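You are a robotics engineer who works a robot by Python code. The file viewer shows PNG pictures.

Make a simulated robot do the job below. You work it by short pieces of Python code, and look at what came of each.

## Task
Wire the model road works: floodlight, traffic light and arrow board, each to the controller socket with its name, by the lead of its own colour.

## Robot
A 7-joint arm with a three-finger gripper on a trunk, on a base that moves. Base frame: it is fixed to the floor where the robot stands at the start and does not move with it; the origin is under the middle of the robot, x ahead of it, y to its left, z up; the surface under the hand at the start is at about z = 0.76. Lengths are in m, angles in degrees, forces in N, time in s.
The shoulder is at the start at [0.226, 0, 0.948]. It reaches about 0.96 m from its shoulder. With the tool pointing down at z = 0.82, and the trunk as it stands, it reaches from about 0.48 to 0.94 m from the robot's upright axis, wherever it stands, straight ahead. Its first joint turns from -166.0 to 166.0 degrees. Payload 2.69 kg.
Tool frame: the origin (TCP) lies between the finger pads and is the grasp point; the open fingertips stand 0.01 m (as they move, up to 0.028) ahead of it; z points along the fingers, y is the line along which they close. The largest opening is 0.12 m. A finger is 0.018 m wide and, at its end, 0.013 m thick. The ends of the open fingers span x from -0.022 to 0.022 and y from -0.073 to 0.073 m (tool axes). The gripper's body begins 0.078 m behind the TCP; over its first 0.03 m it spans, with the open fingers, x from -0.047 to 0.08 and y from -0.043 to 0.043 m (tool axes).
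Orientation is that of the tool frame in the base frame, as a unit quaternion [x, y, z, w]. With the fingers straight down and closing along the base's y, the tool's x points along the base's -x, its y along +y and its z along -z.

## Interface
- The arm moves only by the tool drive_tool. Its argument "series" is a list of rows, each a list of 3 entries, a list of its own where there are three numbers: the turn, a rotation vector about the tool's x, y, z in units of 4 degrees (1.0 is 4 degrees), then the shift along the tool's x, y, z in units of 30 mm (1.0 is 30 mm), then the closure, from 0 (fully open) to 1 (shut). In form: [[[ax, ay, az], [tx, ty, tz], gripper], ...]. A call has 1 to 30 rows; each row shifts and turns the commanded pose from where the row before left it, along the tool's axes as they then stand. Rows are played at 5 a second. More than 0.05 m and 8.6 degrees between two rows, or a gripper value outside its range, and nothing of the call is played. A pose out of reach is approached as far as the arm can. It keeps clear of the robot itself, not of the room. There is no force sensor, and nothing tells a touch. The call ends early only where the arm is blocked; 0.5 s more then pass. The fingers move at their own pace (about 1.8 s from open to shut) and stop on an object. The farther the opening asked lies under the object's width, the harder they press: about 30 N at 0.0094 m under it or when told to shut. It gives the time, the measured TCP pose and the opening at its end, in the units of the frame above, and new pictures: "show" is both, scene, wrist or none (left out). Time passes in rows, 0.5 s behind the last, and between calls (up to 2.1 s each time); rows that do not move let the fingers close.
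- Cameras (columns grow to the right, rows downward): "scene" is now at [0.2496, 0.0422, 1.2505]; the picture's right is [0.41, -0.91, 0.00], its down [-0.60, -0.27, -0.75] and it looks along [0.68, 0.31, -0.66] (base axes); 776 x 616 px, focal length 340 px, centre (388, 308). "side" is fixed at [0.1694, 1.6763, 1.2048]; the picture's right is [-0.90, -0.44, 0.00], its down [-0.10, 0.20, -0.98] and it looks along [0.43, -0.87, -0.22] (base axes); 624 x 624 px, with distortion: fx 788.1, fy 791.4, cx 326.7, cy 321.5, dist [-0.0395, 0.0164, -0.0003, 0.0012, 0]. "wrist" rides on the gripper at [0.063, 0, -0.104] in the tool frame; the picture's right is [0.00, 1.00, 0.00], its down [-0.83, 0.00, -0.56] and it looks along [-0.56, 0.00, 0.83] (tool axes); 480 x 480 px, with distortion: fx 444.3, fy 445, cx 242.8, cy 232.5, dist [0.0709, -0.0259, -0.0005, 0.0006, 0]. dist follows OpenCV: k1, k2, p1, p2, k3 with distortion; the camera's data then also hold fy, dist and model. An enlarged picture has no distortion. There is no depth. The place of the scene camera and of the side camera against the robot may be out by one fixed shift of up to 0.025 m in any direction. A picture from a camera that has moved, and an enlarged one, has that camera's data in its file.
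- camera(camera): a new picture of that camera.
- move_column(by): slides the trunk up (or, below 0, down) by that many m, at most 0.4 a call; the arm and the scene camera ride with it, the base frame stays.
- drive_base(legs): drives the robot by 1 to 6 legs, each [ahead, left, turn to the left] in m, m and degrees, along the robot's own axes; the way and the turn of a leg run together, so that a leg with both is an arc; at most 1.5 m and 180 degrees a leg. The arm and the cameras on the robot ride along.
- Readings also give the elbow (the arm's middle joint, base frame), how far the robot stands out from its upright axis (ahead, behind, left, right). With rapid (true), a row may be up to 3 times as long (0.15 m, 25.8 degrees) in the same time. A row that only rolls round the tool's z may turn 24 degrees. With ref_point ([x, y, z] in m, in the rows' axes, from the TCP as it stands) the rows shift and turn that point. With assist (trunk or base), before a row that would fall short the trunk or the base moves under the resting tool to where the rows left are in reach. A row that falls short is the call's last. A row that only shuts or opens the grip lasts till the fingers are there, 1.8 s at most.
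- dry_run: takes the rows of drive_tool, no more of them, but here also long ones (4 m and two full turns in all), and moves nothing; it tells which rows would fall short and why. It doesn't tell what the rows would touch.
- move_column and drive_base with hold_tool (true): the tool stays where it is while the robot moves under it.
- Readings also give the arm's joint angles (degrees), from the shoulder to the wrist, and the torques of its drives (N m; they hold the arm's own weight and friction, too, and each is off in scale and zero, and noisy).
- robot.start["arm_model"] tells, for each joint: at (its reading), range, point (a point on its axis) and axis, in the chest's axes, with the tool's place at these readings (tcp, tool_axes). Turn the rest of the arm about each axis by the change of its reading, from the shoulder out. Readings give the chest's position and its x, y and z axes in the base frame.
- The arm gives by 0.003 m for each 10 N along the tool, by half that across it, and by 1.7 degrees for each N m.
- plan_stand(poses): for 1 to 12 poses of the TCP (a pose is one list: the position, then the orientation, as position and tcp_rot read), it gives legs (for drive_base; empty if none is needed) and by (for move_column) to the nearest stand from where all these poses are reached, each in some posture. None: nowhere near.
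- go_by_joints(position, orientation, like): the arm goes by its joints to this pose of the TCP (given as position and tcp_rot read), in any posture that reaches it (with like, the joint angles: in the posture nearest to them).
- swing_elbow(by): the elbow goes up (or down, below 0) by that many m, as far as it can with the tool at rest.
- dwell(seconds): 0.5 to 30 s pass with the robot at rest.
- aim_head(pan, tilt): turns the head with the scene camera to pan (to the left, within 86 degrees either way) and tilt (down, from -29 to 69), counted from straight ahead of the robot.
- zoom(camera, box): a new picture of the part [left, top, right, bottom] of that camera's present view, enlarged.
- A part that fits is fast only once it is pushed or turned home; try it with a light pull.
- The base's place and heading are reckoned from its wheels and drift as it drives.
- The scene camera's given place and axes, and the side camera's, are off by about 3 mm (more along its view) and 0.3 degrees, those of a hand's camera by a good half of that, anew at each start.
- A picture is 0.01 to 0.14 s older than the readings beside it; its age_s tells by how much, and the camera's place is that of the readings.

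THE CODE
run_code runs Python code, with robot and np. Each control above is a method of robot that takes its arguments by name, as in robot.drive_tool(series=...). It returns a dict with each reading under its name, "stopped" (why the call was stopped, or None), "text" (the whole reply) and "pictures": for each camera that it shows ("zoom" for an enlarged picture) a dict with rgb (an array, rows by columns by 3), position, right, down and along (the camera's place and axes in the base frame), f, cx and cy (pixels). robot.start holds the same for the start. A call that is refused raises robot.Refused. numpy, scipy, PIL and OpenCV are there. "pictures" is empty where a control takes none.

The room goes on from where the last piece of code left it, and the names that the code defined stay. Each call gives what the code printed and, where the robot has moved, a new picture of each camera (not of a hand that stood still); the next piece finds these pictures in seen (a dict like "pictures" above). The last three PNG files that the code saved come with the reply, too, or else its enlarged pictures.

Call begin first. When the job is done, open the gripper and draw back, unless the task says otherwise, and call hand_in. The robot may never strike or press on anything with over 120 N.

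Request:
begin()

```text
The code runs in /workdir/runs/start0.
time_s: 0.0
position: [0.551, 0.1342, 1.0855]
tcp_rot: [0.0, 1.0, 0.0, 0.0]
gripper_width: 0.12
joint angles: [41.7, 121.5, -53.0, 101.1, -48.1, 113.7, -100.7]
joint torques: [0.07, 13.01, 5.77, -4.56, -0.03, -0.03, -0.11]
elbow: [0.4687, -0.1748, 1.152]
trunk travel left (down, up): [-0.525, 0.088]
robot x, y, heading: [0.0005, -0.0002, 0.0]
stands out: [0.598, 0.306, 0.306, 0.306]
chest position: [0.1256, -0.0008, 0.9485]
chest axes: [[1.0, 0.0, 0.0], [0.0, 1.0, 0.0], [0.0, 0.0, 1.0]]
head pan, tilt: [24.2, 41.5]
at 0 s; pictures: scene, wrist, side
```

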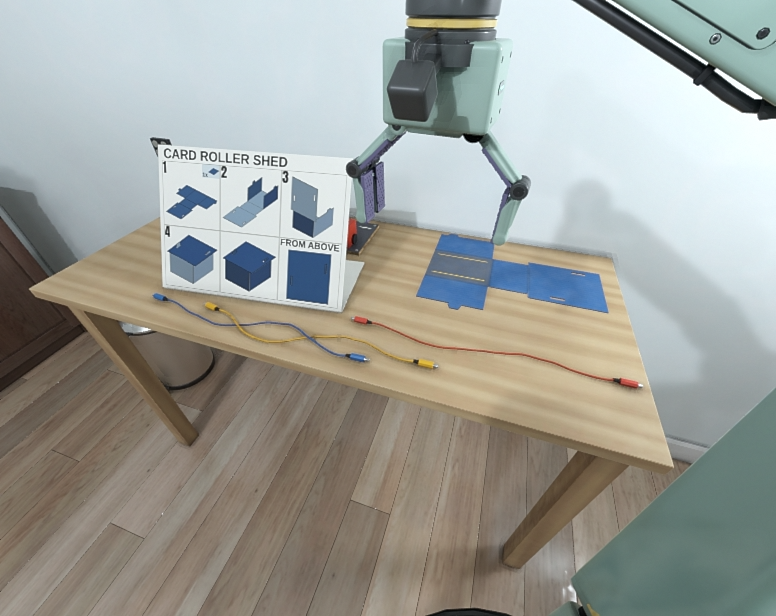

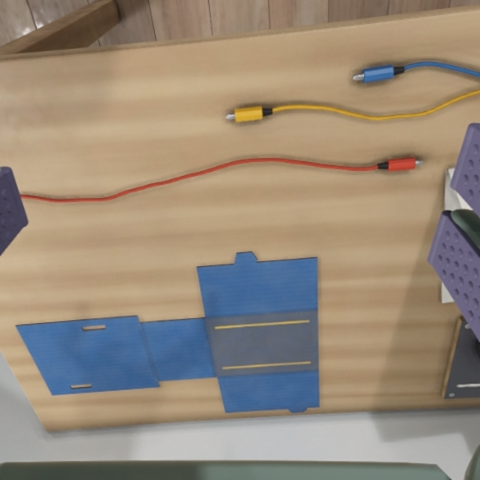

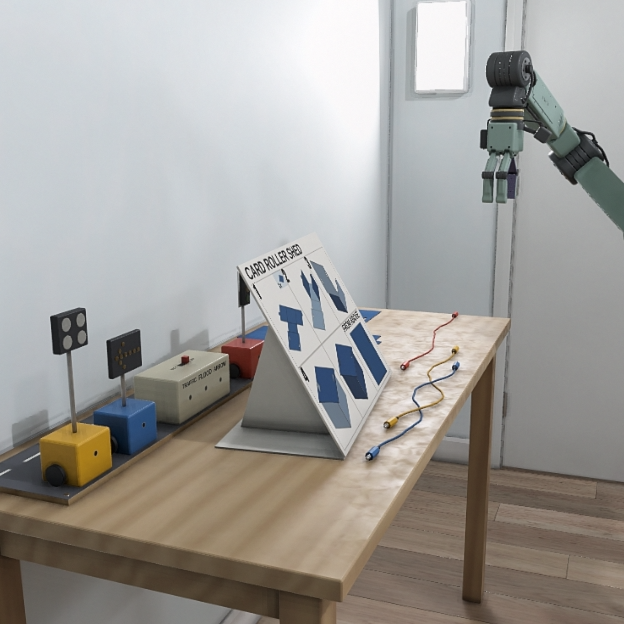

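```python
print(robot.start.keys())
print(robot.start['arm_model'])
print(robot.start['text'])
r=robot.zoom(camera='side', box=[0,270,300,570])
from PIL import Image
Image.fromarray(r['pictures']['zoom']['rgb']).save('z1.png')
r=robot.zoom(camera='side', box=[120,310,270,460])
Image.fromarray(r['pictures']['zoom']['rgb']).save('z2.png')
r=robot.zoom(camera='scene', box=[130,120,460,400])
Image.fromarray(r['pictures']['zoom']['rgb']).save('z3.png')
print({k:v for k,v in r['pictures']['zoom'].items() if k!='rgb'})
```

```text
dict_keys(['stopped', 'text', 'time_s', 'position', 'tcp_rot', 'gripper_width', 'joint angles', 'joint torques', 'elbow', 'trunk travel left (down, up)', 'robot x, y, heading', 'stands out', 'chest position', 'chest axes', 'head pan, tilt', 'pictures', 'arm_model'])
{'at': [41.74, 121.48, -52.98, 101.1, -48.12, 113.75, -100.67], 'range': [[-164.0, 164.0], [-66.0, 124.0], [-147.0, 147.0], [2.0, 147.0], [-164.0, 164.0], [-115.0, 115.0], [-172.0, 172.0]], 'point': [[0.1, 0.0, 0.1], [0.1, 0.0, 0.0], [0.1687, -0.0613, 0.0564], [0.3396, -0.176, 0.2061], [0.3831, -0.0866, 0.2741], [0.4244, 0.1336, 0.3728], [0.4245, 0.1336, 0.3028]], 'axis': [[0.0, 0.0, -1.0], [-0.6658, -0.7461, 0.0], [0.6363, -0.5678, 0.5222], [-0.7119, -0.1716, 0.681], [0.169, 0.8993, 0.4033], [-0.9828, 0.1848, -0.0005], [0.0006, 0.0006, -1.0]], 'slides': [False, False, False, False, False, False, False], 'tcp': [0.4246, 0.1337, 0.1374], 'tool_axes': [[-1.0, -0.0003, -0.0006], [-0.0003, 1.0, 0.0006], [0.0006, 0.0006, -1.0]]}
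time_s: 0.0
position: [0.551, 0.1342, 1.0855]
tcp_rot: [0.0, 1.0, 0.0, 0.0]
gripper_width: 0.12
joint angles: [41.7, 121.5, -53.0, 101.1, -48.1, 113.7, -100.7]
joint torques: [0.07, 13.01, 5.77, -4.56, -0.03, -0.03, -0.11]
elbow: [0.4687, -0.1748, 1.152]
trunk travel left (down, up): [-0.525, 0.088]
robot x, y, heading: [0.0005, -0.0002, 0.0]
stands out: [0.598, 0.306, 0.306, 0.306]
chest position: [0.1256, -0.0008, 0.9485]
chest axes: [[1.0, 0.0, 0.0], [0.0, 1.0, 0.0], [0.0, 0.0, 1.0]]
head pan, tilt: [24.2, 41.5]
{'position': array([0.2496, 0.0422, 1.2505]), 'right': array([ 0.4103, -0.912 ,  0.    ]), 'down': array([-0.6046, -0.272 , -0.7486]), 'along': array([ 0.6827,  0.3072, -0.663 ]), 'f': 747.4, 'cx': 592.6, 'cy': 413.6, 'age_s': 0.026}
at 0 s; pictures: z1.png, z2.png, z3.png
```

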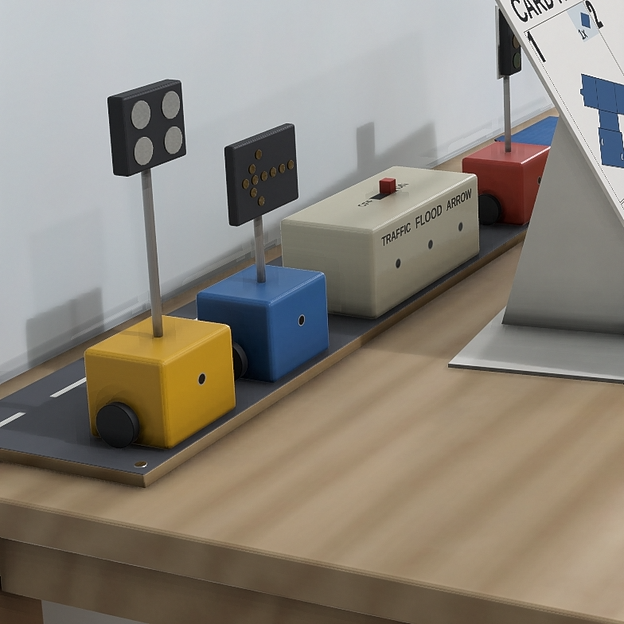

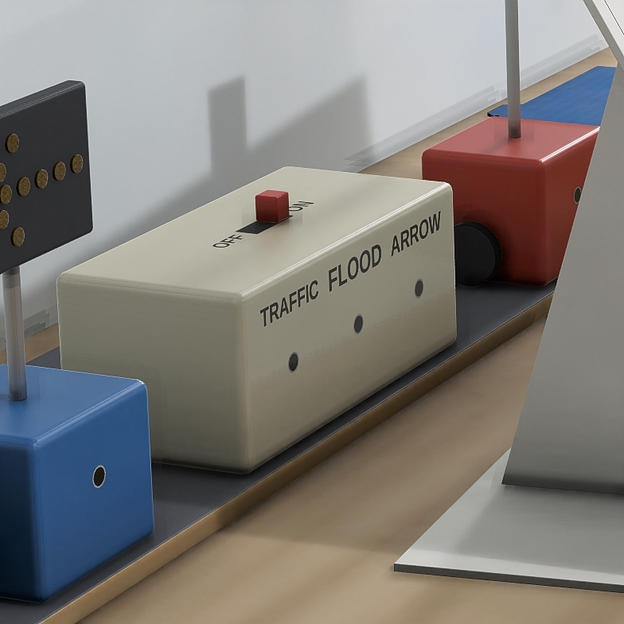

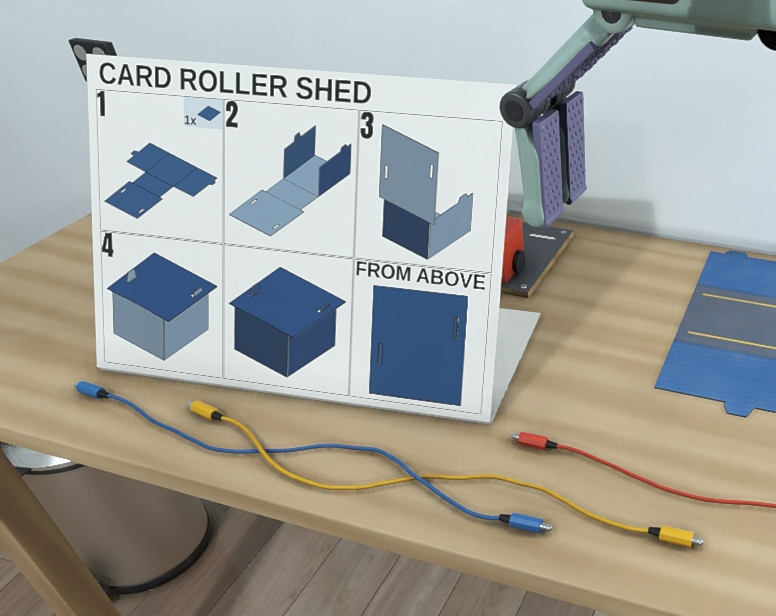

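```python
import cv2, json
from scipy.spatial.transform import Rotation as Rot, Slerp
np.set_printoptions(precision=4, suppress=True, linewidth=150)
def K_of(c):
    return np.array([[c['f'],0,c['cx']],[0,c.get('fy',c['f']),c['cy']],[0,0,1.]])
def Rc(c): return np.array([c['right'],c['down'],c['along']],float).T
def ray(c,uv):
    d=np.array(c.get('dist',[0,0,0,0,0]) if c.get('dist',None) is not None else [0]*5,float)
    p=cv2.undistortPoints(np.array([[uv]],float),K_of(c),d)[0,0]
    v=Rc(c)@np.array([p[0],p[1],1.]); return np.array(c['position'],float), v/np.linalg.norm(v)
def onz(c,uv,z):
    o,v=ray(c,uv); return o+v*(z-o[2])/v[2]
def onplane(c,uv,p0,n):
    o,v=ray(c,uv); return o+v*np.dot(np.array(p0)-o,n)/np.dot(v,n)
def proj(c,P):
    P=np.atleast_2d(np.array(P,float))
    q=(P-np.array(c['position']))@np.linalg.inv(Rc(c)).T
    d=np.array(c.get('dist',[0,0,0,0,0]) if c.get('dist',None) is not None else [0]*5,float)
    return cv2.projectPoints(q,np.zeros(3),np.zeros(3),K_of(c),d)[0][:,0,:]
def tri(*obs):
    A=np.zeros((3,3));b=np.zeros(3);rs=[]
    for c,uv in obs:
        o,v=ray(c,uv);M=np.eye(3)-np.outer(v,v);A+=M;b+=M@o;rs.append((o,M))
    p=np.linalg.solve(A,b)
    return p,[float(np.linalg.norm(M@(p-o))) for o,M in rs]
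S0=robot.start['pictures']
for k in S0: print(k,{a:b for a,b in S0[k].items() if a!='rgb'})
sc,sd,wr=S0['scene'],S0['side'],S0['wrist']
print('stand TL',tri((sc,(158,144)),(sd,(238,266))))
print('stand TR',tri((sc,(352,158)),(sd,(316,233))))
print('stand BL',tri((sc,(163,288)),(sd,(345,457))))
print('stand BR',tri((sc,(342,311)),(sd,(391,376))))
print('blue L',tri((sc,(159,297)),(sd,(373,453))))
print('yellow L',tri((sc,(211,306)),(sd,(391,423))))
print('red L',tri((sc,(360,320)),(sd,(405,365)),(wr,(402,164))))
print('red L',tri((sc,(360,320)),(wr,(402,164))))
print('blue R',tri((sc,(357,358)),(wr,(378,74))))
print('yel R',tri((sc,(426,364)),(wr,(248,114))))
print('red R',onz(sc,(630,384),0.766))
for n,uv in [('base back L',(216,446)),('road front L',(69,503)),('yel front L',(81,484)),('yel front R',(112,467)),('blue FL',(131,454)),('blue FR',(157,438)),('ctl FL',(180,423)),('ctl FR',(230,393))]:
    print(n,onz(sd,uv,0.76),onz(sd,uv,0.768))
for uv in [(29,289),(673,466),(614,255)]: print(onz(sc,uv,0.76))
```

```text
scene {'position': array([0.2496, 0.0422, 1.2505]), 'right': array([ 0.4103, -0.912 ,  0.    ]), 'down': array([-0.6046, -0.272 , -0.7486]), 'along': array([ 0.6827,  0.3072, -0.663 ]), 'f': 339.7, 'cx': 388.0, 'cy': 308.0, 'age_s': 0.026}
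wrist {'position': array([0.4872, 0.1348, 1.19  ]), 'right': array([-0.0047,  1.    , -0.0016]), 'down': array([0.8301, 0.0049, 0.5577]), 'along': array([ 0.5577,  0.0013, -0.8301]), 'f': 444.3, 'cx': 242.8, 'cy': 232.5, 'fy': 445.0, 'dist': array([ 0.0709, -0.0259, -0.0005,  0.0006,  0.    ]), 'model': 'radial', 'age_s': 0.025}
side {'position': array([0.1694, 1.6763, 1.2048]), 'right': array([-0.8961, -0.4438,  0.    ]), 'down': array([-0.0983,  0.1986, -0.9751]), 'along': array([ 0.4327, -0.8739, -0.2216]), 'f': 788.1, 'cx': 326.7, 'cy': 321.5, 'fy': 791.4, 'dist': array([-0.0395,  0.0164, -0.0003,  0.0012,  0.    ]), 'model': 'radial', 'age_s': 0.028}
stand TL (array([0.742 , 0.7874, 1.04  ]), [0.0024487015183997274, 0.0024487015183999143])
stand TR (array([0.833 , 0.3792, 1.0388]), [0.0021783532070746067, 0.0021783532070745694])
stand BL (array([0.595 , 0.7525, 0.7795]), [0.004595930565615253, 0.004595930565615647])
stand BR (array([0.692 , 0.3464, 0.7757]), [0.0010787148281476379, 0.001078714828147468])
blue L (array([0.5651, 0.7269, 0.7827]), [0.003118994793644156, 0.0031189947936442084])
yellow L (array([0.5888, 0.6018, 0.7821]), [0.002540299058340555, 0.0025402990583405843])
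red L (array([0.6802, 0.295 , 0.7826]), [0.003724740848001779, 0.005266669478729831, 0.0024814349400030314])
red L (array([0.6805, 0.2964, 0.7773]), [0.001574510707393324, 0.0015745107073934104])
blue R (array([0.5951, 0.2584, 0.7705]), [0.0012805766334078924, 0.0012805766334080726])
yel R (array([0.6312, 0.1396, 0.7733]), [0.00013474691115305078, 0.00013474691115293212])
red R [ 0.7395 -0.1931  0.766 ]
base back L [0.8133 0.7519 0.76  ] [0.8018 0.7685 0.768 ]
road front L [0.8714 0.9976 0.76  ] [0.8588 1.0098 0.768 ]
yel front L [0.8986 0.9471 0.76  ] [0.8855 0.9603 0.768 ]
yel front R [0.9   0.884 0.76 ] [0.8869 0.8983 0.768 ]
blue FL [0.9074 0.8344 0.76  ] [0.8941 0.8495 0.768 ]
blue FR [0.9137 0.7655 0.76  ] [0.9003 0.7819 0.768 ]
ctl FL [0.9223 0.695  0.76  ] [0.9088 0.7126 0.768 ]
ctl FR [0.936  0.5257 0.76  ] [0.9222 0.5464 0.768 ]
[0.473  1.0579 0.76  ]
[ 0.6113 -0.2413  0.76  ]
[ 1.1925 -0.1887  0.76  ]
at 0 s; pictures: none, as the robot has not moved
```

```python
def save(c,name): Image.fromarray(c['rgb']).save(name)
r=robot.aim_head(pan=80,tilt=45); save(r['pictures']['scene'],'a.png'); cA=r['pictures']['scene']
r=robot.aim_head(pan=50,tilt=35); save(r['pictures']['scene'],'b.png'); cB=r['pictures']['scene']
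print(r['text'])
```

```text
time_s: 3.0
position: [0.551, 0.1342, 1.0855]
tcp_rot: [0.0, 1.0, 0.0, 0.0]
gripper_width: 0.12
joint angles: [41.7, 121.5, -53.0, 101.1, -48.1, 113.7, -100.7]
joint torques: [0.07, 12.82, 5.85, -4.73, -0.04, 0.0, -0.16]
elbow: [0.4687, -0.1748, 1.152]
trunk travel left (down, up): [-0.525, 0.088]
robot x, y, heading: [0.0005, -0.0002, 0.0]
stands out: [0.598, 0.306, 0.306, 0.306]
chest position: [0.1256, -0.0008, 0.9485]
chest axes: [[1.0, 0.0, 0.0], [0.0, 1.0, 0.0], [0.0, 0.0, 1.0]]
head pan, tilt: [50.1, 35.0]
at 3 s; pictures: scene, wrist, side, a.png, b.png
```

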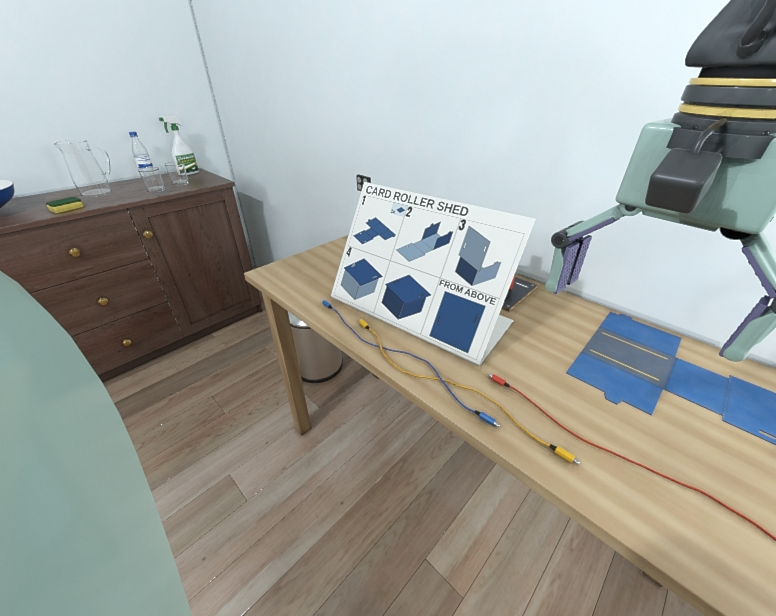

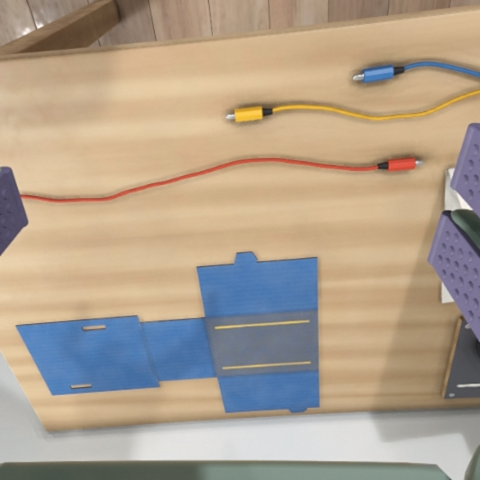

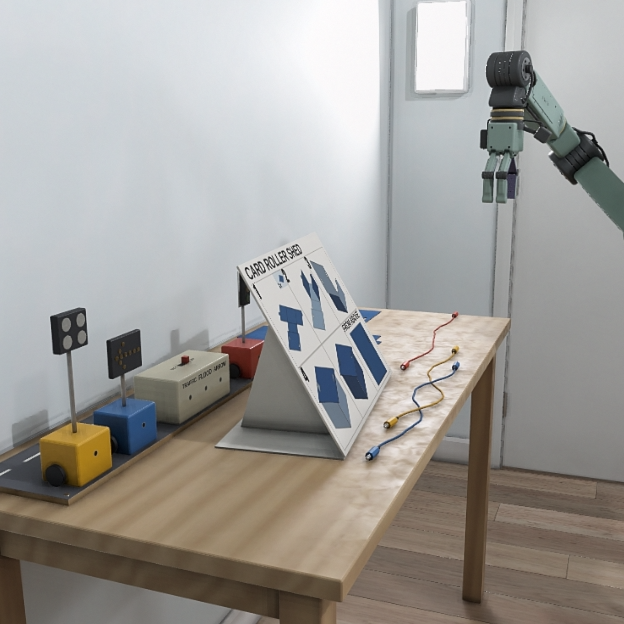

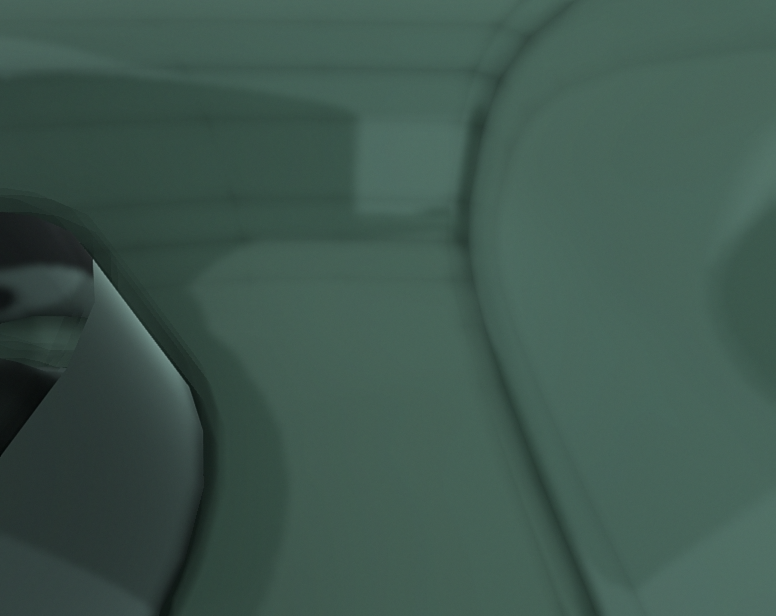

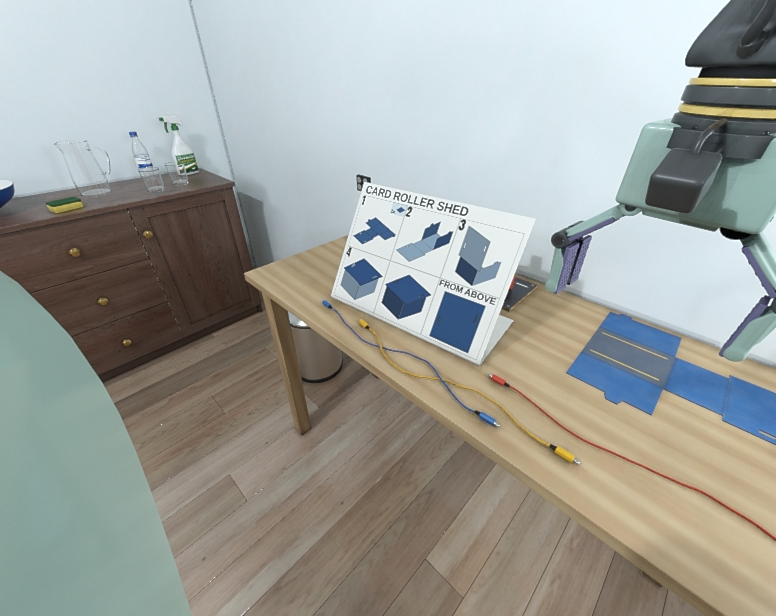

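```python
ST={'r':r}
def upd(r):
    if 'position' in r: ST['r']=r
    if r.get('stopped'): print('STOPPED:',r['stopped'])
    return r
def pose():
    r=ST['r']; return np.array(r['position'],float), Rot.from_quat(r['tcp_rot'])
def rows_to(p0,R0,p1,R1,g,step=0.03,astep=6.0,nmin=1):
    d=np.linalg.norm(p1-p0); a=np.degrees((R0.inv()*R1).magnitude())
    n=max(nmin,int(np.ceil(d/step-1e-9)),int(np.ceil(a/astep-1e-9)))
    rv=(R0.inv()*R1).as_rotvec()/n
    rows=[];R=R0
    for i in range(n):
        sh=R.inv().apply((p1-p0)/n)
        rows.append([(np.degrees(rv)/4).tolist(),(sh/0.03).tolist(),float(g)])
        R=R*Rot.from_rotvec(rv)
    return rows
G={'g':0.0}
def path_rows(wps,g=None,step=0.03,astep=6.0,start=None):
    g=G['g'] if g is None else g
    p,R=pose() if start is None else start
    rows=[]
    for w in wps:
        p1=np.array(w[0],float) if w[0] is not None else p; R1=w[1] if len(w)>1 and w[1] is not None else R
        rows+=rows_to(p,R,p1,R1,g,step,astep); p,R=p1,R1
    return rows,p,R
def brief():
    r=ST['r']; print('t',r['time_s'],'p',r['position'],'q',r['tcp_rot'],'w',r['gripper_width'],'\n J',r['joint angles'],'elb',r['elbow'],'\n T',r['joint torques'],'base',r['robot x, y, heading'],'chest',r['chest position'])
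def go(wps,g=None,step=0.03,astep=6.0,quiet=False,start=None,**kw):
    rows,p,R=path_rows(wps,g,step,astep,start)
    if g is not None: G['g']=g
    for i in range(0,len(rows),30):
        r=upd(robot.drive_tool(series=rows[i:i+30],**kw))
        if r.get('stopped'): break
    pm,Rm=pose()
    ST['cmd']=(p,R)
    if not quiet:
        print('err mm',(pm-p)*1000,'deg',np.degrees((Rm*R.inv()).as_rotvec())); brief()
    return r
def dry(wps,start=None):
    rows,p,R=path_rows(wps,None,0.2,30,start)
    r=robot.dry_run(series=rows); print(r['text']); return r
RD=Rot.from_quat([0,1,0,0])
def ori(yaw=0,pitch=0,roll=0):
    # yaw about z; pitch>0: fingers lean forward (camera side is the robot's side); roll about heading
    return Rot.from_euler('z',yaw,degrees=True)*Rot.from_euler('x',roll,degrees=True)*Rot.from_euler('y',-pitch,degrees=True)*RD
print(ori(0,20).apply([0,0,1]))
upd(robot.aim_head(pan=0,tilt=35))
dry([([0.62,0.05,1.2],RD)])
go([([0.62,0.05,1.2],RD)])
```

```text
[ 0.342   0.     -0.9397]
would fall short: row 1 (row 1: joint 2, 6 at its end (1 is at the shoulder); short by 0.128 m and 0.0 degrees; no clear posture reaches the last pose from here; it does with the tool turned by [-30.0, 0.0, 0.0] degrees about the base axes; with assist the robot looks for a place from which the rows are in reach)
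err mm [-55.6  68.  -94.5] deg [0.1146 0.1146 0.    ]
t 5.3 p [0.5644, 0.118, 1.1055] q [0.0, 1.0, 0.001, -0.001] w 0.12 
 J [43.4, 123.4, -53.2, 96.4, -47.8, 115.8, -105.5] elb [0.4574, -0.1772, 1.1613] 
 T [0.87, 12.8, 6.03, -4.18, -0.12, 0.07, -0.13] base [0.0005, -0.0002, 0.0] chest [0.1257, -0.0007, 0.9481]
at 5 s; pictures: scene, wrist, side
```

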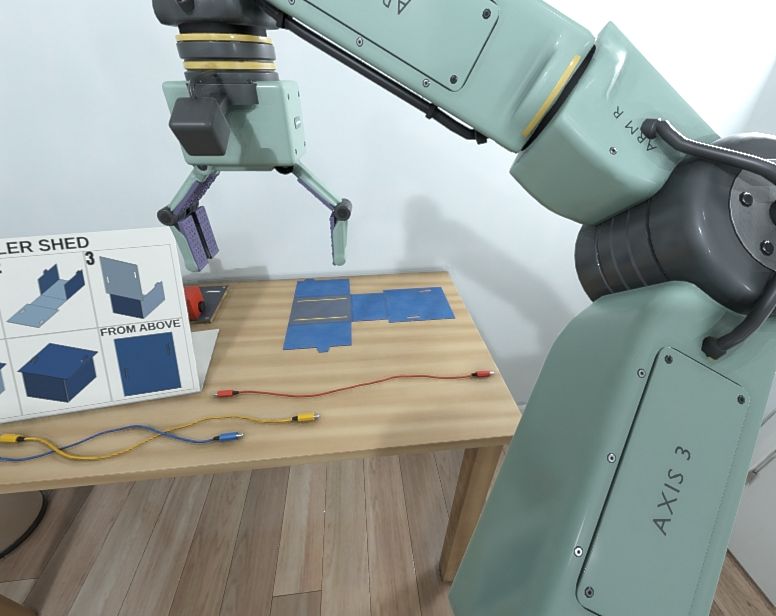

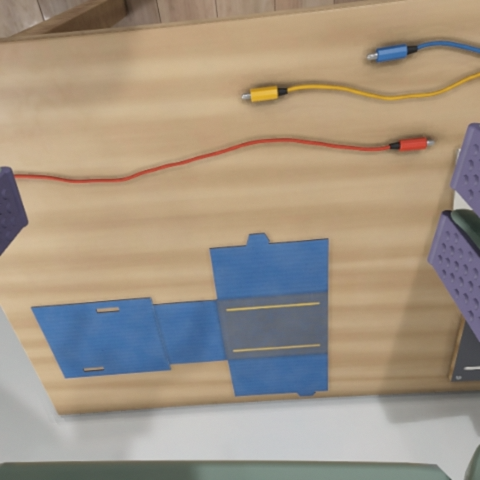

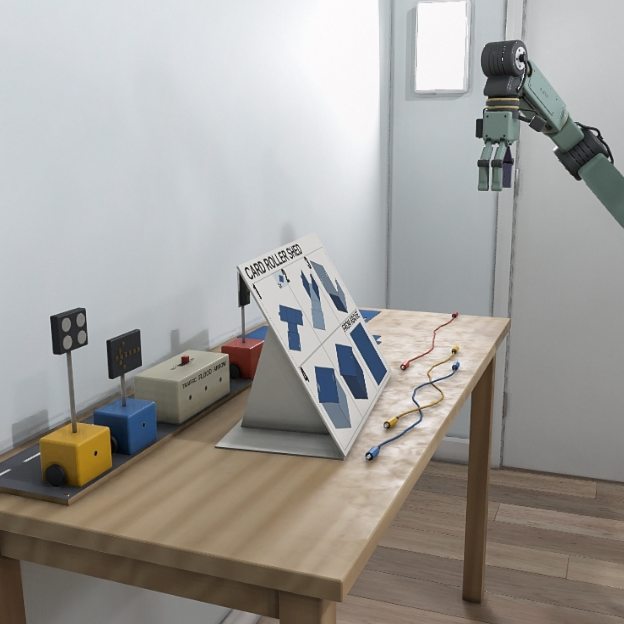

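```python
AM=robot.start['arm_model']
AT=np.array(AM['at']);RNG=np.array(AM['range']);PT=np.array(AM['point']);AX=np.array(AM['axis']);AX/=np.linalg.norm(AX,axis=1)[:,None]
TCP0=np.array(AM['tcp']);TA=np.array(AM['tool_axes']).T
U,_,Vt=np.linalg.svd(TA);TA=U@Vt
def rodr(a,th):
    K=np.array([[0,-a[2],a[1]],[a[2],0,-a[0]],[-a[1],a[0],0]]);return np.eye(3)+np.sin(th)*K+(1-np.cos(th))*K@K
def fk(q,chest=None,Rch=None):
    if chest is None: chest=np.array(ST['r']['chest position']);Rch=np.array(ST['r']['chest axes']).T
    R=Rch.copy();t=np.array(chest,float);pts=[];axs=[]
    for i in range(7):
        pts.append(R@PT[i]+t);axs.append(R@AX[i])
        Ri=rodr(AX[i],np.radians(q[i]-AT[i]))
        t=t+R@(PT[i]-Ri@PT[i]);R=R@Ri
    return R@TCP0+t,R@TA,np.array(pts),np.array(axs)
p,R,pts,axs=fk(ST['r']['joint angles']);print(p,R,pts,sep='\n')
p,R,pts,axs=fk(np.zeros(7),np.zeros(3),np.eye(3));print(p,R,pts,axs,sep='\n')
def ik(pt,Rt,q0,chest=None,Rch=None,it=150,margin=2):
    q=np.array(q0,float);Rt=Rt.as_matrix()
    for k in range(it):
        p,R,pts,axs=fk(q,chest,Rch)
        e=np.r_[np.array(pt)-p,0.3*Rot.from_matrix(Rt@R.T).as_rotvec()]
        if np.linalg.norm(e)<2e-4: return q,True
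        J=np.vstack([np.cross(axs,p-pts).T,0.3*axs.T])
        for _ in range(2):
            dq=J.T@np.linalg.solve(J@J.T+1e-3*np.eye(6),e)
            lim=((q>=RNG[:,1]-margin-1e-6)&(dq>0))|((q<=RNG[:,0]+margin+1e-6)&(dq<0))
            if not lim.any():break
            J=J.copy();J[:,lim]=0
        dq=np.degrees(dq);m=np.abs(dq).max()
        if m>15:dq*=15/m
        q=np.clip(q+dq,RNG[:,0]+margin,RNG[:,1]-margin)
    return q,False
```

```text
[0.5638 0.1169 1.1064]
[[-1.     -0.0007 -0.0025]
 [-0.0007  1.      0.001 ]
 [ 0.0025  0.001  -1.    ]]
[[ 0.2257 -0.0007  1.0481]
 [ 0.2257 -0.0007  0.9481]
 [ 0.2912 -0.0626  1.0075]
 [ 0.4551 -0.1786  1.1639]
 [ 0.5054 -0.0957  1.2353]
 [ 0.5644  0.1167  1.3418]
 [ 0.5642  0.1167  1.2718]]
[ 0.1001  0.0001 -0.9554]
[[-1.      0.0001 -0.0001]
 [ 0.0001  1.     -0.0001]
 [ 0.0001 -0.0001 -1.    ]]
[[ 0.1     0.      0.1   ]
 [ 0.1     0.      0.    ]
 [ 0.1     0.     -0.108 ]
 [ 0.1353  0.0001 -0.36  ]
 [ 0.1     0.0001 -0.4752]
 [ 0.1001  0.     -0.72  ]
 [ 0.1001  0.0001 -0.79  ]]
[[ 0.      0.     -1.    ]
 [-0.0001 -1.      0.    ]
 [ 0.      0.     -1.    ]
 [ 0.     -1.     -0.0001]
 [-0.      0.0001 -1.    ]
 [-0.     -1.      0.    ]
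 [-0.0001 -0.0001 -1.    ]]
at 5 s; pictures: none, as the robot has not moved
```

```python
upd(robot.move_column(by=0.085)); brief()
r=upd(robot.drive_base(legs=[[0.0,0.5,0],[0,0,6]])); brief(); print(r['text'])
```

```text
t 6.8 p [0.5649, 0.1177, 1.1902] q [0.0, 1.0, 0.001, 0.0] w 0.12 
 J [43.9, 123.9, -53.4, 96.5, -47.6, 115.4, -105.9] elb [0.456, -0.1818, 1.2487] 
 T [-0.31, 13.41, 6.0, -4.58, 0.06, 0.07, -0.21] base [0.0005, -0.0002, 0.0] chest [0.1255, 0.0005, 1.0324]
t 11.9 p [0.5474, 0.6771, 1.1915] q [-0.055, 0.999, 0.003, 0.001] w 0.12 
 J [43.9, 123.7, -53.2, 96.5, -47.5, 115.2, -105.9] elb [0.469, 0.3734, 1.2509] 
 T [0.21, 12.59, 6.17, -4.21, 0.05, -0.13, -0.18] base [-0.0008, 0.4974, 6.0] chest [0.1251, 0.5125, 1.0327]
time_s: 11.9
position: [0.5474, 0.6771, 1.1915]
tcp_rot: [-0.055, 0.999, 0.003, 0.001]
gripper_width: 0.12
joint angles: [43.9, 123.7, -53.2, 96.5, -47.5, 115.2, -105.9]
joint torques: [0.21, 12.59, 6.17, -4.21, 0.05, -0.13, -0.18]
elbow: [0.469, 0.3734, 1.2509]
trunk travel left (down, up): [-0.609, 0.004]
robot x, y, heading: [-0.0008, 0.4974, 6.0]
stands out: [0.611, 0.306, 0.306, 0.306]
chest position: [0.1251, 0.5125, 1.0327]
chest axes: [[0.9942, 0.1079, 0.0], [-0.1079, 0.9942, 0.0001], [0.0, -0.0001, 1.0]]
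head pan, tilt: [-0.1, 35.0]
at 12 s; pictures: scene, wrist, side
```

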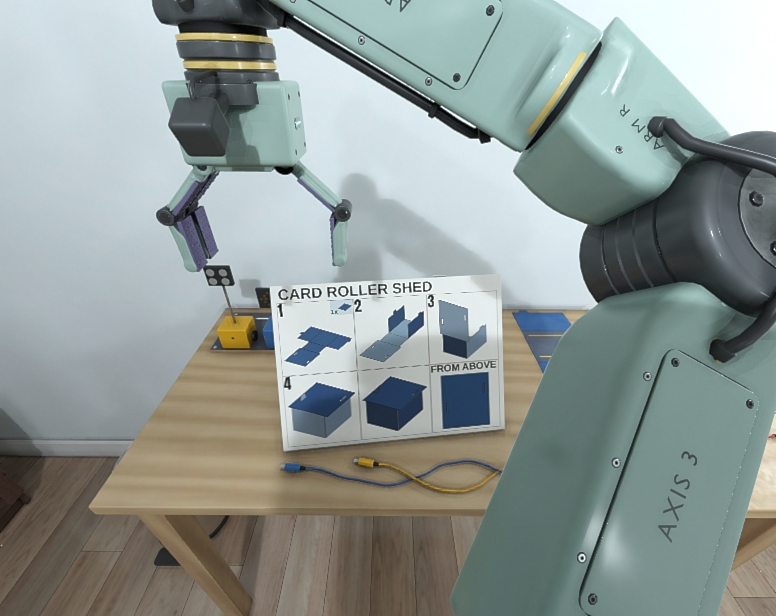

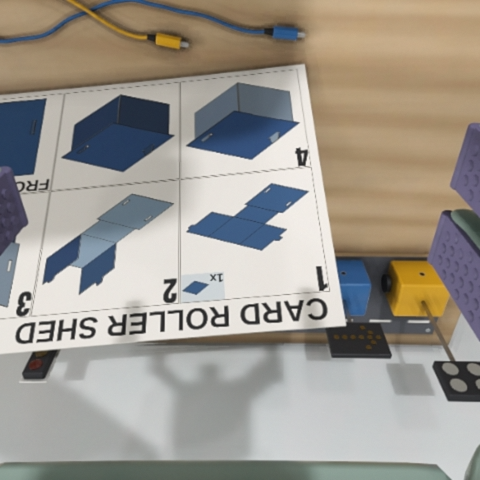

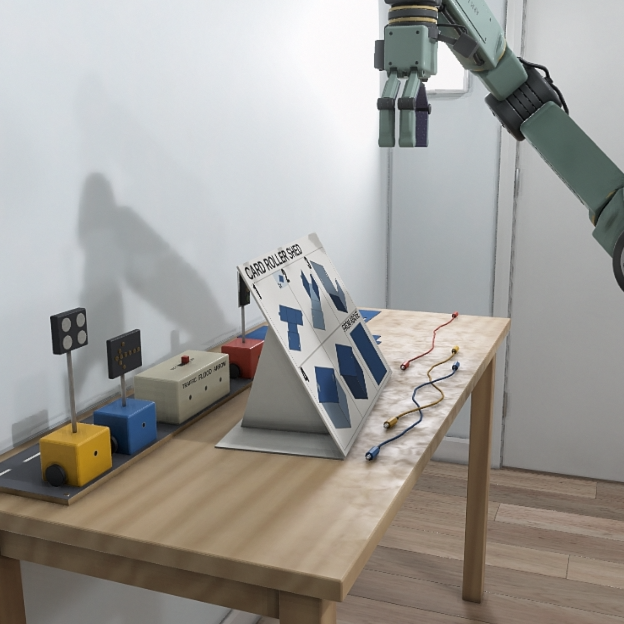

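```python
V={}
V['w1']=seen['wrist'];V['s1']=seen['scene']
r=upd(robot.drive_base(legs=[[0.13,0,0]])); brief()
for p,R in [([0.83,0.66,1.16],ori(6,0)),([0.86,0.62,1.15],ori(6,0)),([0.86,0.62,1.10],ori(6,-10))]:
    q,ok=ik(p,R,ST['r']['joint angles']);print(ok,q)
    dry([(p,R)])
```

```text
t 13.5 p [0.6777, 0.6902, 1.1922] q [-0.052, 0.999, 0.004, -0.001] w 0.12 
 J [43.9, 123.8, -53.2, 96.5, -47.5, 115.2, -105.9] elb [0.5985, 0.3819, 1.2489] 
 T [-0.05, 12.65, 5.6, -4.71, -0.02, -0.01, -0.18] base [0.1263, 0.5105, 5.8] chest [0.2551, 0.5262, 1.032]
False [  38.2708  122.      -70.1703   76.9006  -60.5664  113.     -129.3642]
every row is in reach
True [  40.139   121.6786  -73.2872   72.5286  -62.3447  113.     -137.1047]
every row is in reach
True [  37.5267  121.0435  -83.5531   70.3695  -55.2367  113.     -139.3157]
every row is in reach
at 14 s; pictures: scene, wrist, side
```

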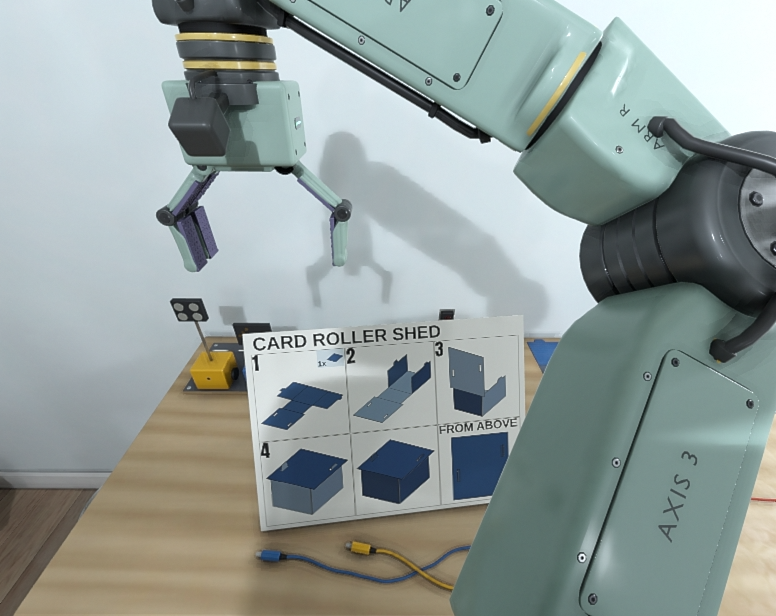

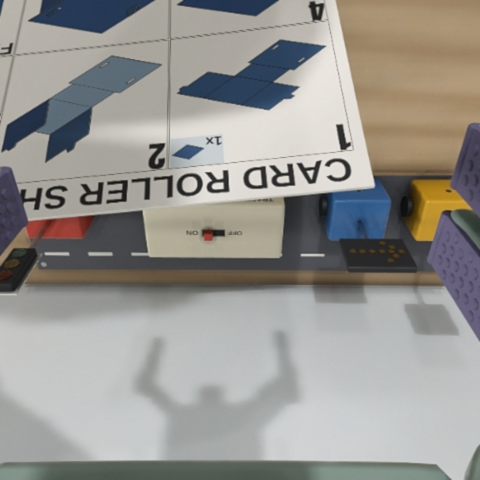

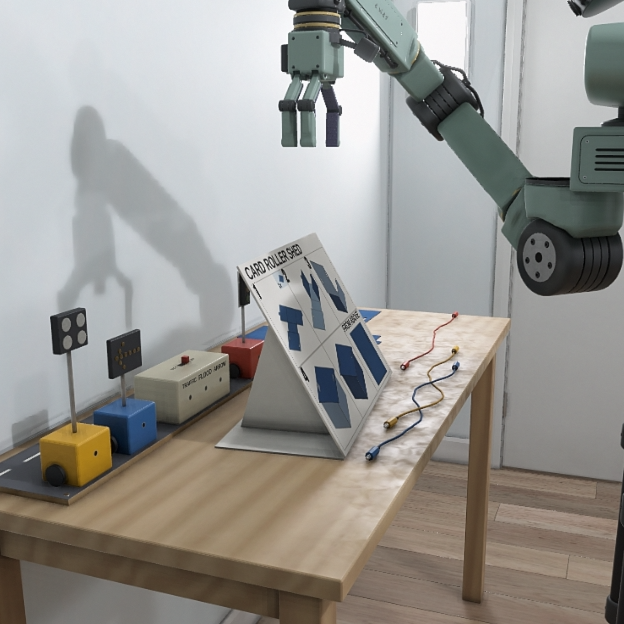

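```python
V['w2']=seen['wrist']
go([([0.83,0.66,1.15],ori(6,0))])
V['w3']=robot.camera(camera='wrist')['pictures']['wrist']
go([([0.84,0.62,1.10],ori(6,-15))])
V['w4']=robot.camera(camera='wrist')['pictures']['wrist']
def big(c,name,s=2,rot=True):
    im=Image.fromarray(c['rgb']); im=im.resize((im.width*s,im.height*s),Image.LANCZOS); im.save(name)
big(V['w3'],'a.png');big(V['w4'],'b.png')
```

```text
err mm [ 1.3  0.1 -0.7] deg [ 0.012  -0.2288  0.0737]
t 15.3 p [0.8313, 0.6601, 1.1493] q [-0.053, 0.999, 0.0, 0.002] w 0.12 
 J [37.1, 118.2, -67.1, 78.1, -64.4, 115.7, -127.4] elb [0.6385, 0.4021, 1.2157] 
 T [0.78, 18.65, 6.84, -2.4, -0.1, -0.16, -0.11] base [0.1268, 0.5105, 5.8] chest [0.2553, 0.5262, 1.0323]
err mm [ 0.6 -0.5 -1.1] deg [0.1159 0.1953 0.2263]
t 16.4 p [0.8406, 0.6195, 1.0989] q [-0.054, 0.99, -0.006, -0.132] w 0.12 
 J [37.9, 121.8, -85.0, 71.1, -50.4, 115.6, -138.4] elb [0.6333, 0.4041, 1.2248] 
 T [0.43, 19.86, 7.1, -3.54, 0.19, 0.28, -0.14] base [0.1289, 0.513, 6.3] chest [0.2556, 0.5263, 1.0315]
at 16 s; pictures: scene, wrist, side, a.png, b.png
```

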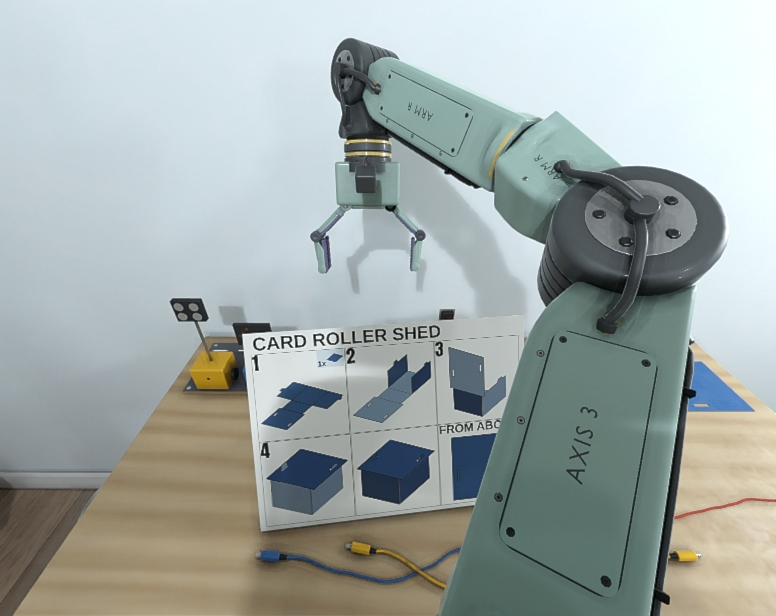

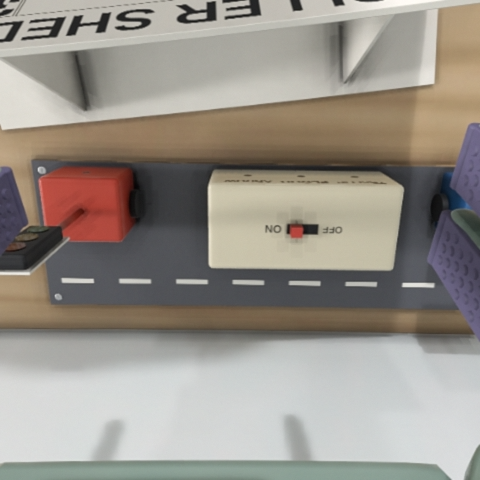

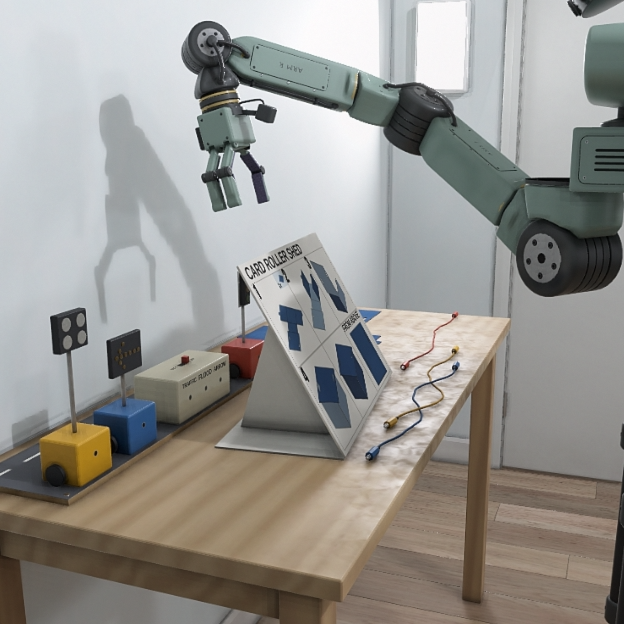

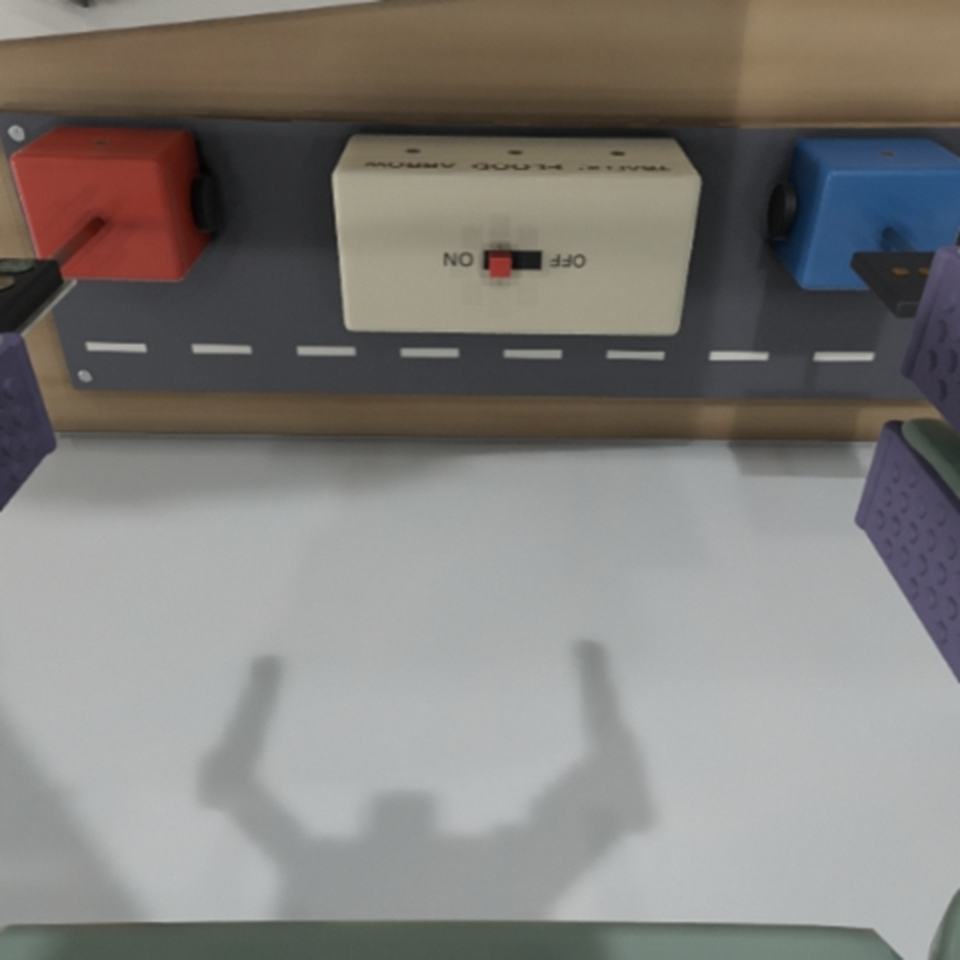

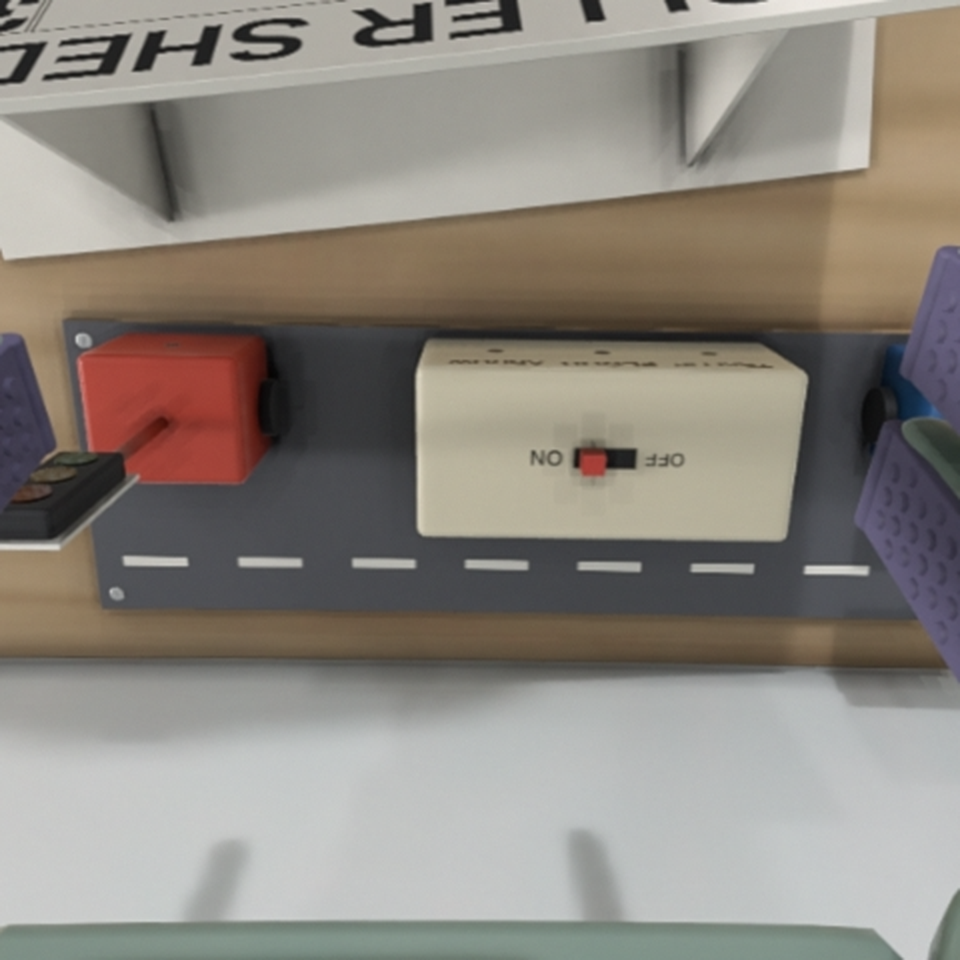

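```python
w1,w2,w3,w4=V['w1'],V['w2'],V['w3'],V['w4']
h=lambda u,v:(u/2-0.25,v/2-0.25)
F={}
def T(name,*obs):
    p,e=tri(*obs);F[name]=p;print(name,p,np.round(np.array(e)*1000,1))
# side zoom coordinates -> side px (approx, via own zoom camera)
zs1=robot.zoom(camera='side', box=[0,270,300,570])['pictures']['zoom']
zs2=robot.zoom(camera='side', box=[120,310,270,460])['pictures']['zoom']
T('ARROW',(w3,h(413,151)),(w4,h(495,351)),(zs2,(419,288)))
T('FLOOD',(w3,h(515,152)),(w4,h(602,352)),(zs2,(358,324)))
T('TRAFFIC',(w3,h(618,153)),(w4,h(709,353)),(zs2,(294,362)))
T('red',(w3,h(103,142)),(w4,h(173,345)),(zs2,(577,195)))
T('blue',(w3,h(887,154)),(zs2,(99,476)))
T('yellow',(w2,(449,194)),(zs1,(202,379)))
T('switch top',(w3,h(500,266)),(w4,h(593,463)),(zs2,(272,193)))
T('ctl top FL',(w3,h(700,177)),(w4,h(806,374)),(zs2,(241,296)))
T('ctl top FR',(w3,h(334,173)),(w4,h(416,370)),(zs2,(452,184)))
T('ctl top BL',(w3,h(680,333)),(w4,h(787,541)),(zs2,(58,275)))
T('base BL',(w4,h(869,168)),(zs2,(394,566)))
T('gusset L',(w4,h(692,166)),(zs2,(503,484)))
T('stand TL',(w1,(346,324)),(w2,(374,187)),(sd,(238,266)))
T('stand BL',(w1,(305,65)),(sd,(345,457)))
T('red pole foot',(w3,h(100,222)),(w4,h(163,423)),(zs2,(514,135)))
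for n,uv in [('base BR',h(4,259)),('gusset R',h(175,220)),('base BL',h(869,168)),('road FR',h(65,320)),('road BR',h(103,609))]: print(n,onz(w4,uv,0.765))
T('arrow top L',(w2,(416,271)),(zs1,(234,147)))
T('arrow top R',(w2,(350,271)),(zs1,(294,124)))
T('flood top R',(w1,(447,398)),(zs1,(182,80)))
```

```text
ARROW [0.8842 0.6293 0.8209] [1.  1.  0.6]
FLOOD [0.8796 0.6774 0.8199] [1.  1.  1.1]
TRAFFIC [0.875  0.7256 0.8193] [1.1 1.3 1.1]
red [0.897  0.4869 0.8231] [1.2 1.2 0.2]
blue [0.8634 0.8528 0.8181] [1.3 1.3]
yellow [0.8525 0.963  0.8179] [0.3 0.3]
switch top [0.9184 0.6745 0.8666] [1.5 2.  2.8]
ctl top FL [0.8732 0.7576 0.854 ] [1.5 1.5 1.6]
ctl top FR [0.8885 0.5969 0.8557] [1.5 1.4 0.6]
ctl top BL [0.9483 0.7671 0.8537] [2.  2.  2.9]
base BL [0.789  0.7911 0.7772] [0.6 0.6]
gusset L [0.7962 0.7097 0.7791] [0.9 0.9]
stand TL [0.7417 0.7848 1.0387] [5.1 1.8 4.1]
stand BL [0.5979 0.7547 0.7834] [0.3 0.3]
red pole foot [0.9259 0.4907 0.848 ] [1.1 0.9 0.5]
base BR [0.8787 0.3866 0.765 ]
gusset R [0.8499 0.4683 0.765 ]
base BL [0.7891 0.7963 0.765 ]
road FR [0.9051 0.4141 0.765 ]
road BR [1.0659 0.4292 0.765 ]
arrow top L [0.8799 0.8893 0.9453] [2.2 2.2]
arrow top R [0.8854 0.8232 0.9464] [1.7 1.7]
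flood top R [0.8749 0.9361 0.9971] [4.1 4.1]
at 16 s; pictures: 025_zoom.png, 026_zoom.png
```

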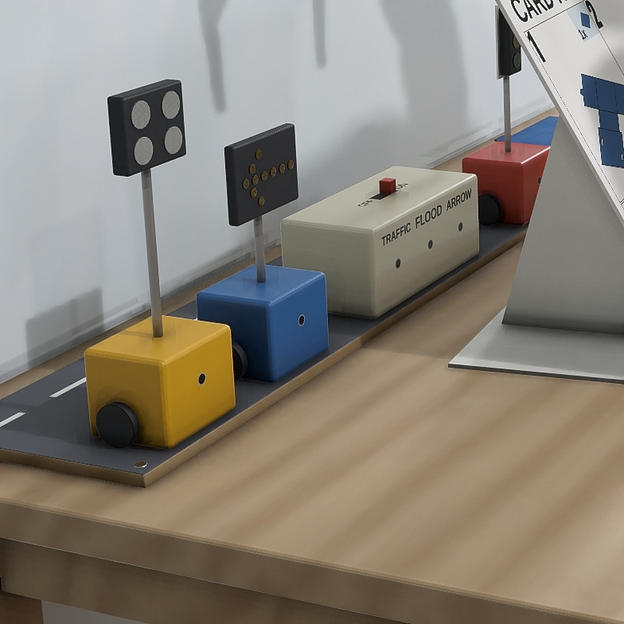

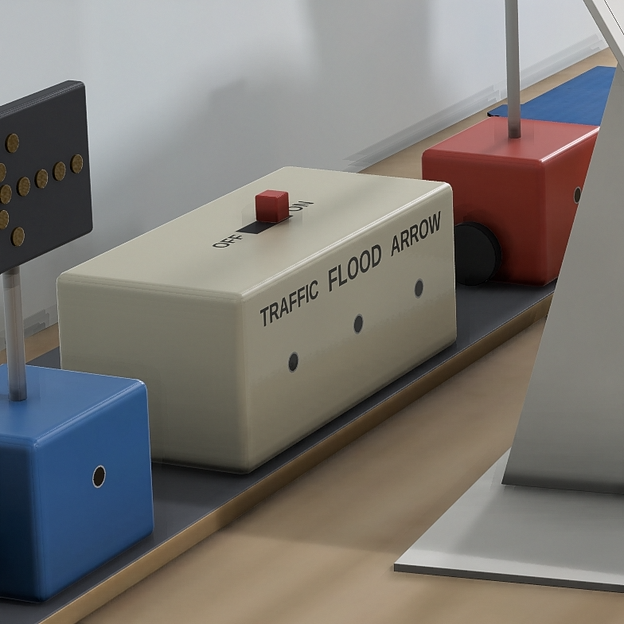

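```python
def wshot(name):
    V[name]=robot.camera(camera='wrist')['pictures']['wrist'];return V[name]
go([([0.86,0.44,1.10],ori(6,-10,10))]); wshot('w5')
go([([0.83,0.66,1.12],ori(6,-10,0)),([0.78,0.90,1.10],ori(6,-10,-8))]); wshot('w6')
big(V['w5'],'a.png');big(V['w6'],'b.png')
```

```text
err mm [-0.9 -3.   1.5] deg [-0.1321 -0.1485 -0.0615]
t 18.2 p [0.8591, 0.437, 1.1015] q [-0.059, 0.991, 0.081, -0.09] w 0.12 
 J [57.8, 116.6, -79.0, 67.3, -54.9, 115.7, -159.8] elb [0.5797, 0.3066, 1.1985] 
 T [-0.06, 21.03, 6.51, -2.94, 0.25, 0.28, -0.22] base [0.1289, 0.5129, 6.3] chest [0.2554, 0.5263, 1.0318]
err mm [ 1.8  3.6 -0.5] deg [ 0.1967 -0.0386 -0.3527]
t 22.1 p [0.7818, 0.9036, 1.0995] q [-0.043, 0.993, -0.072, -0.083] w 0.12 
 J [-7.2, 123.7, -100.9, 50.6, -52.2, 115.1, -118.9] elb [0.642, 0.6405, 1.2264] 
 T [0.27, 23.64, 5.08, -3.67, 0.19, 0.27, -0.14] base [0.1289, 0.513, 6.3] chest [0.2554, 0.5261, 1.0321]
at 22 s; pictures: scene, wrist, side, a.png, b.png
```

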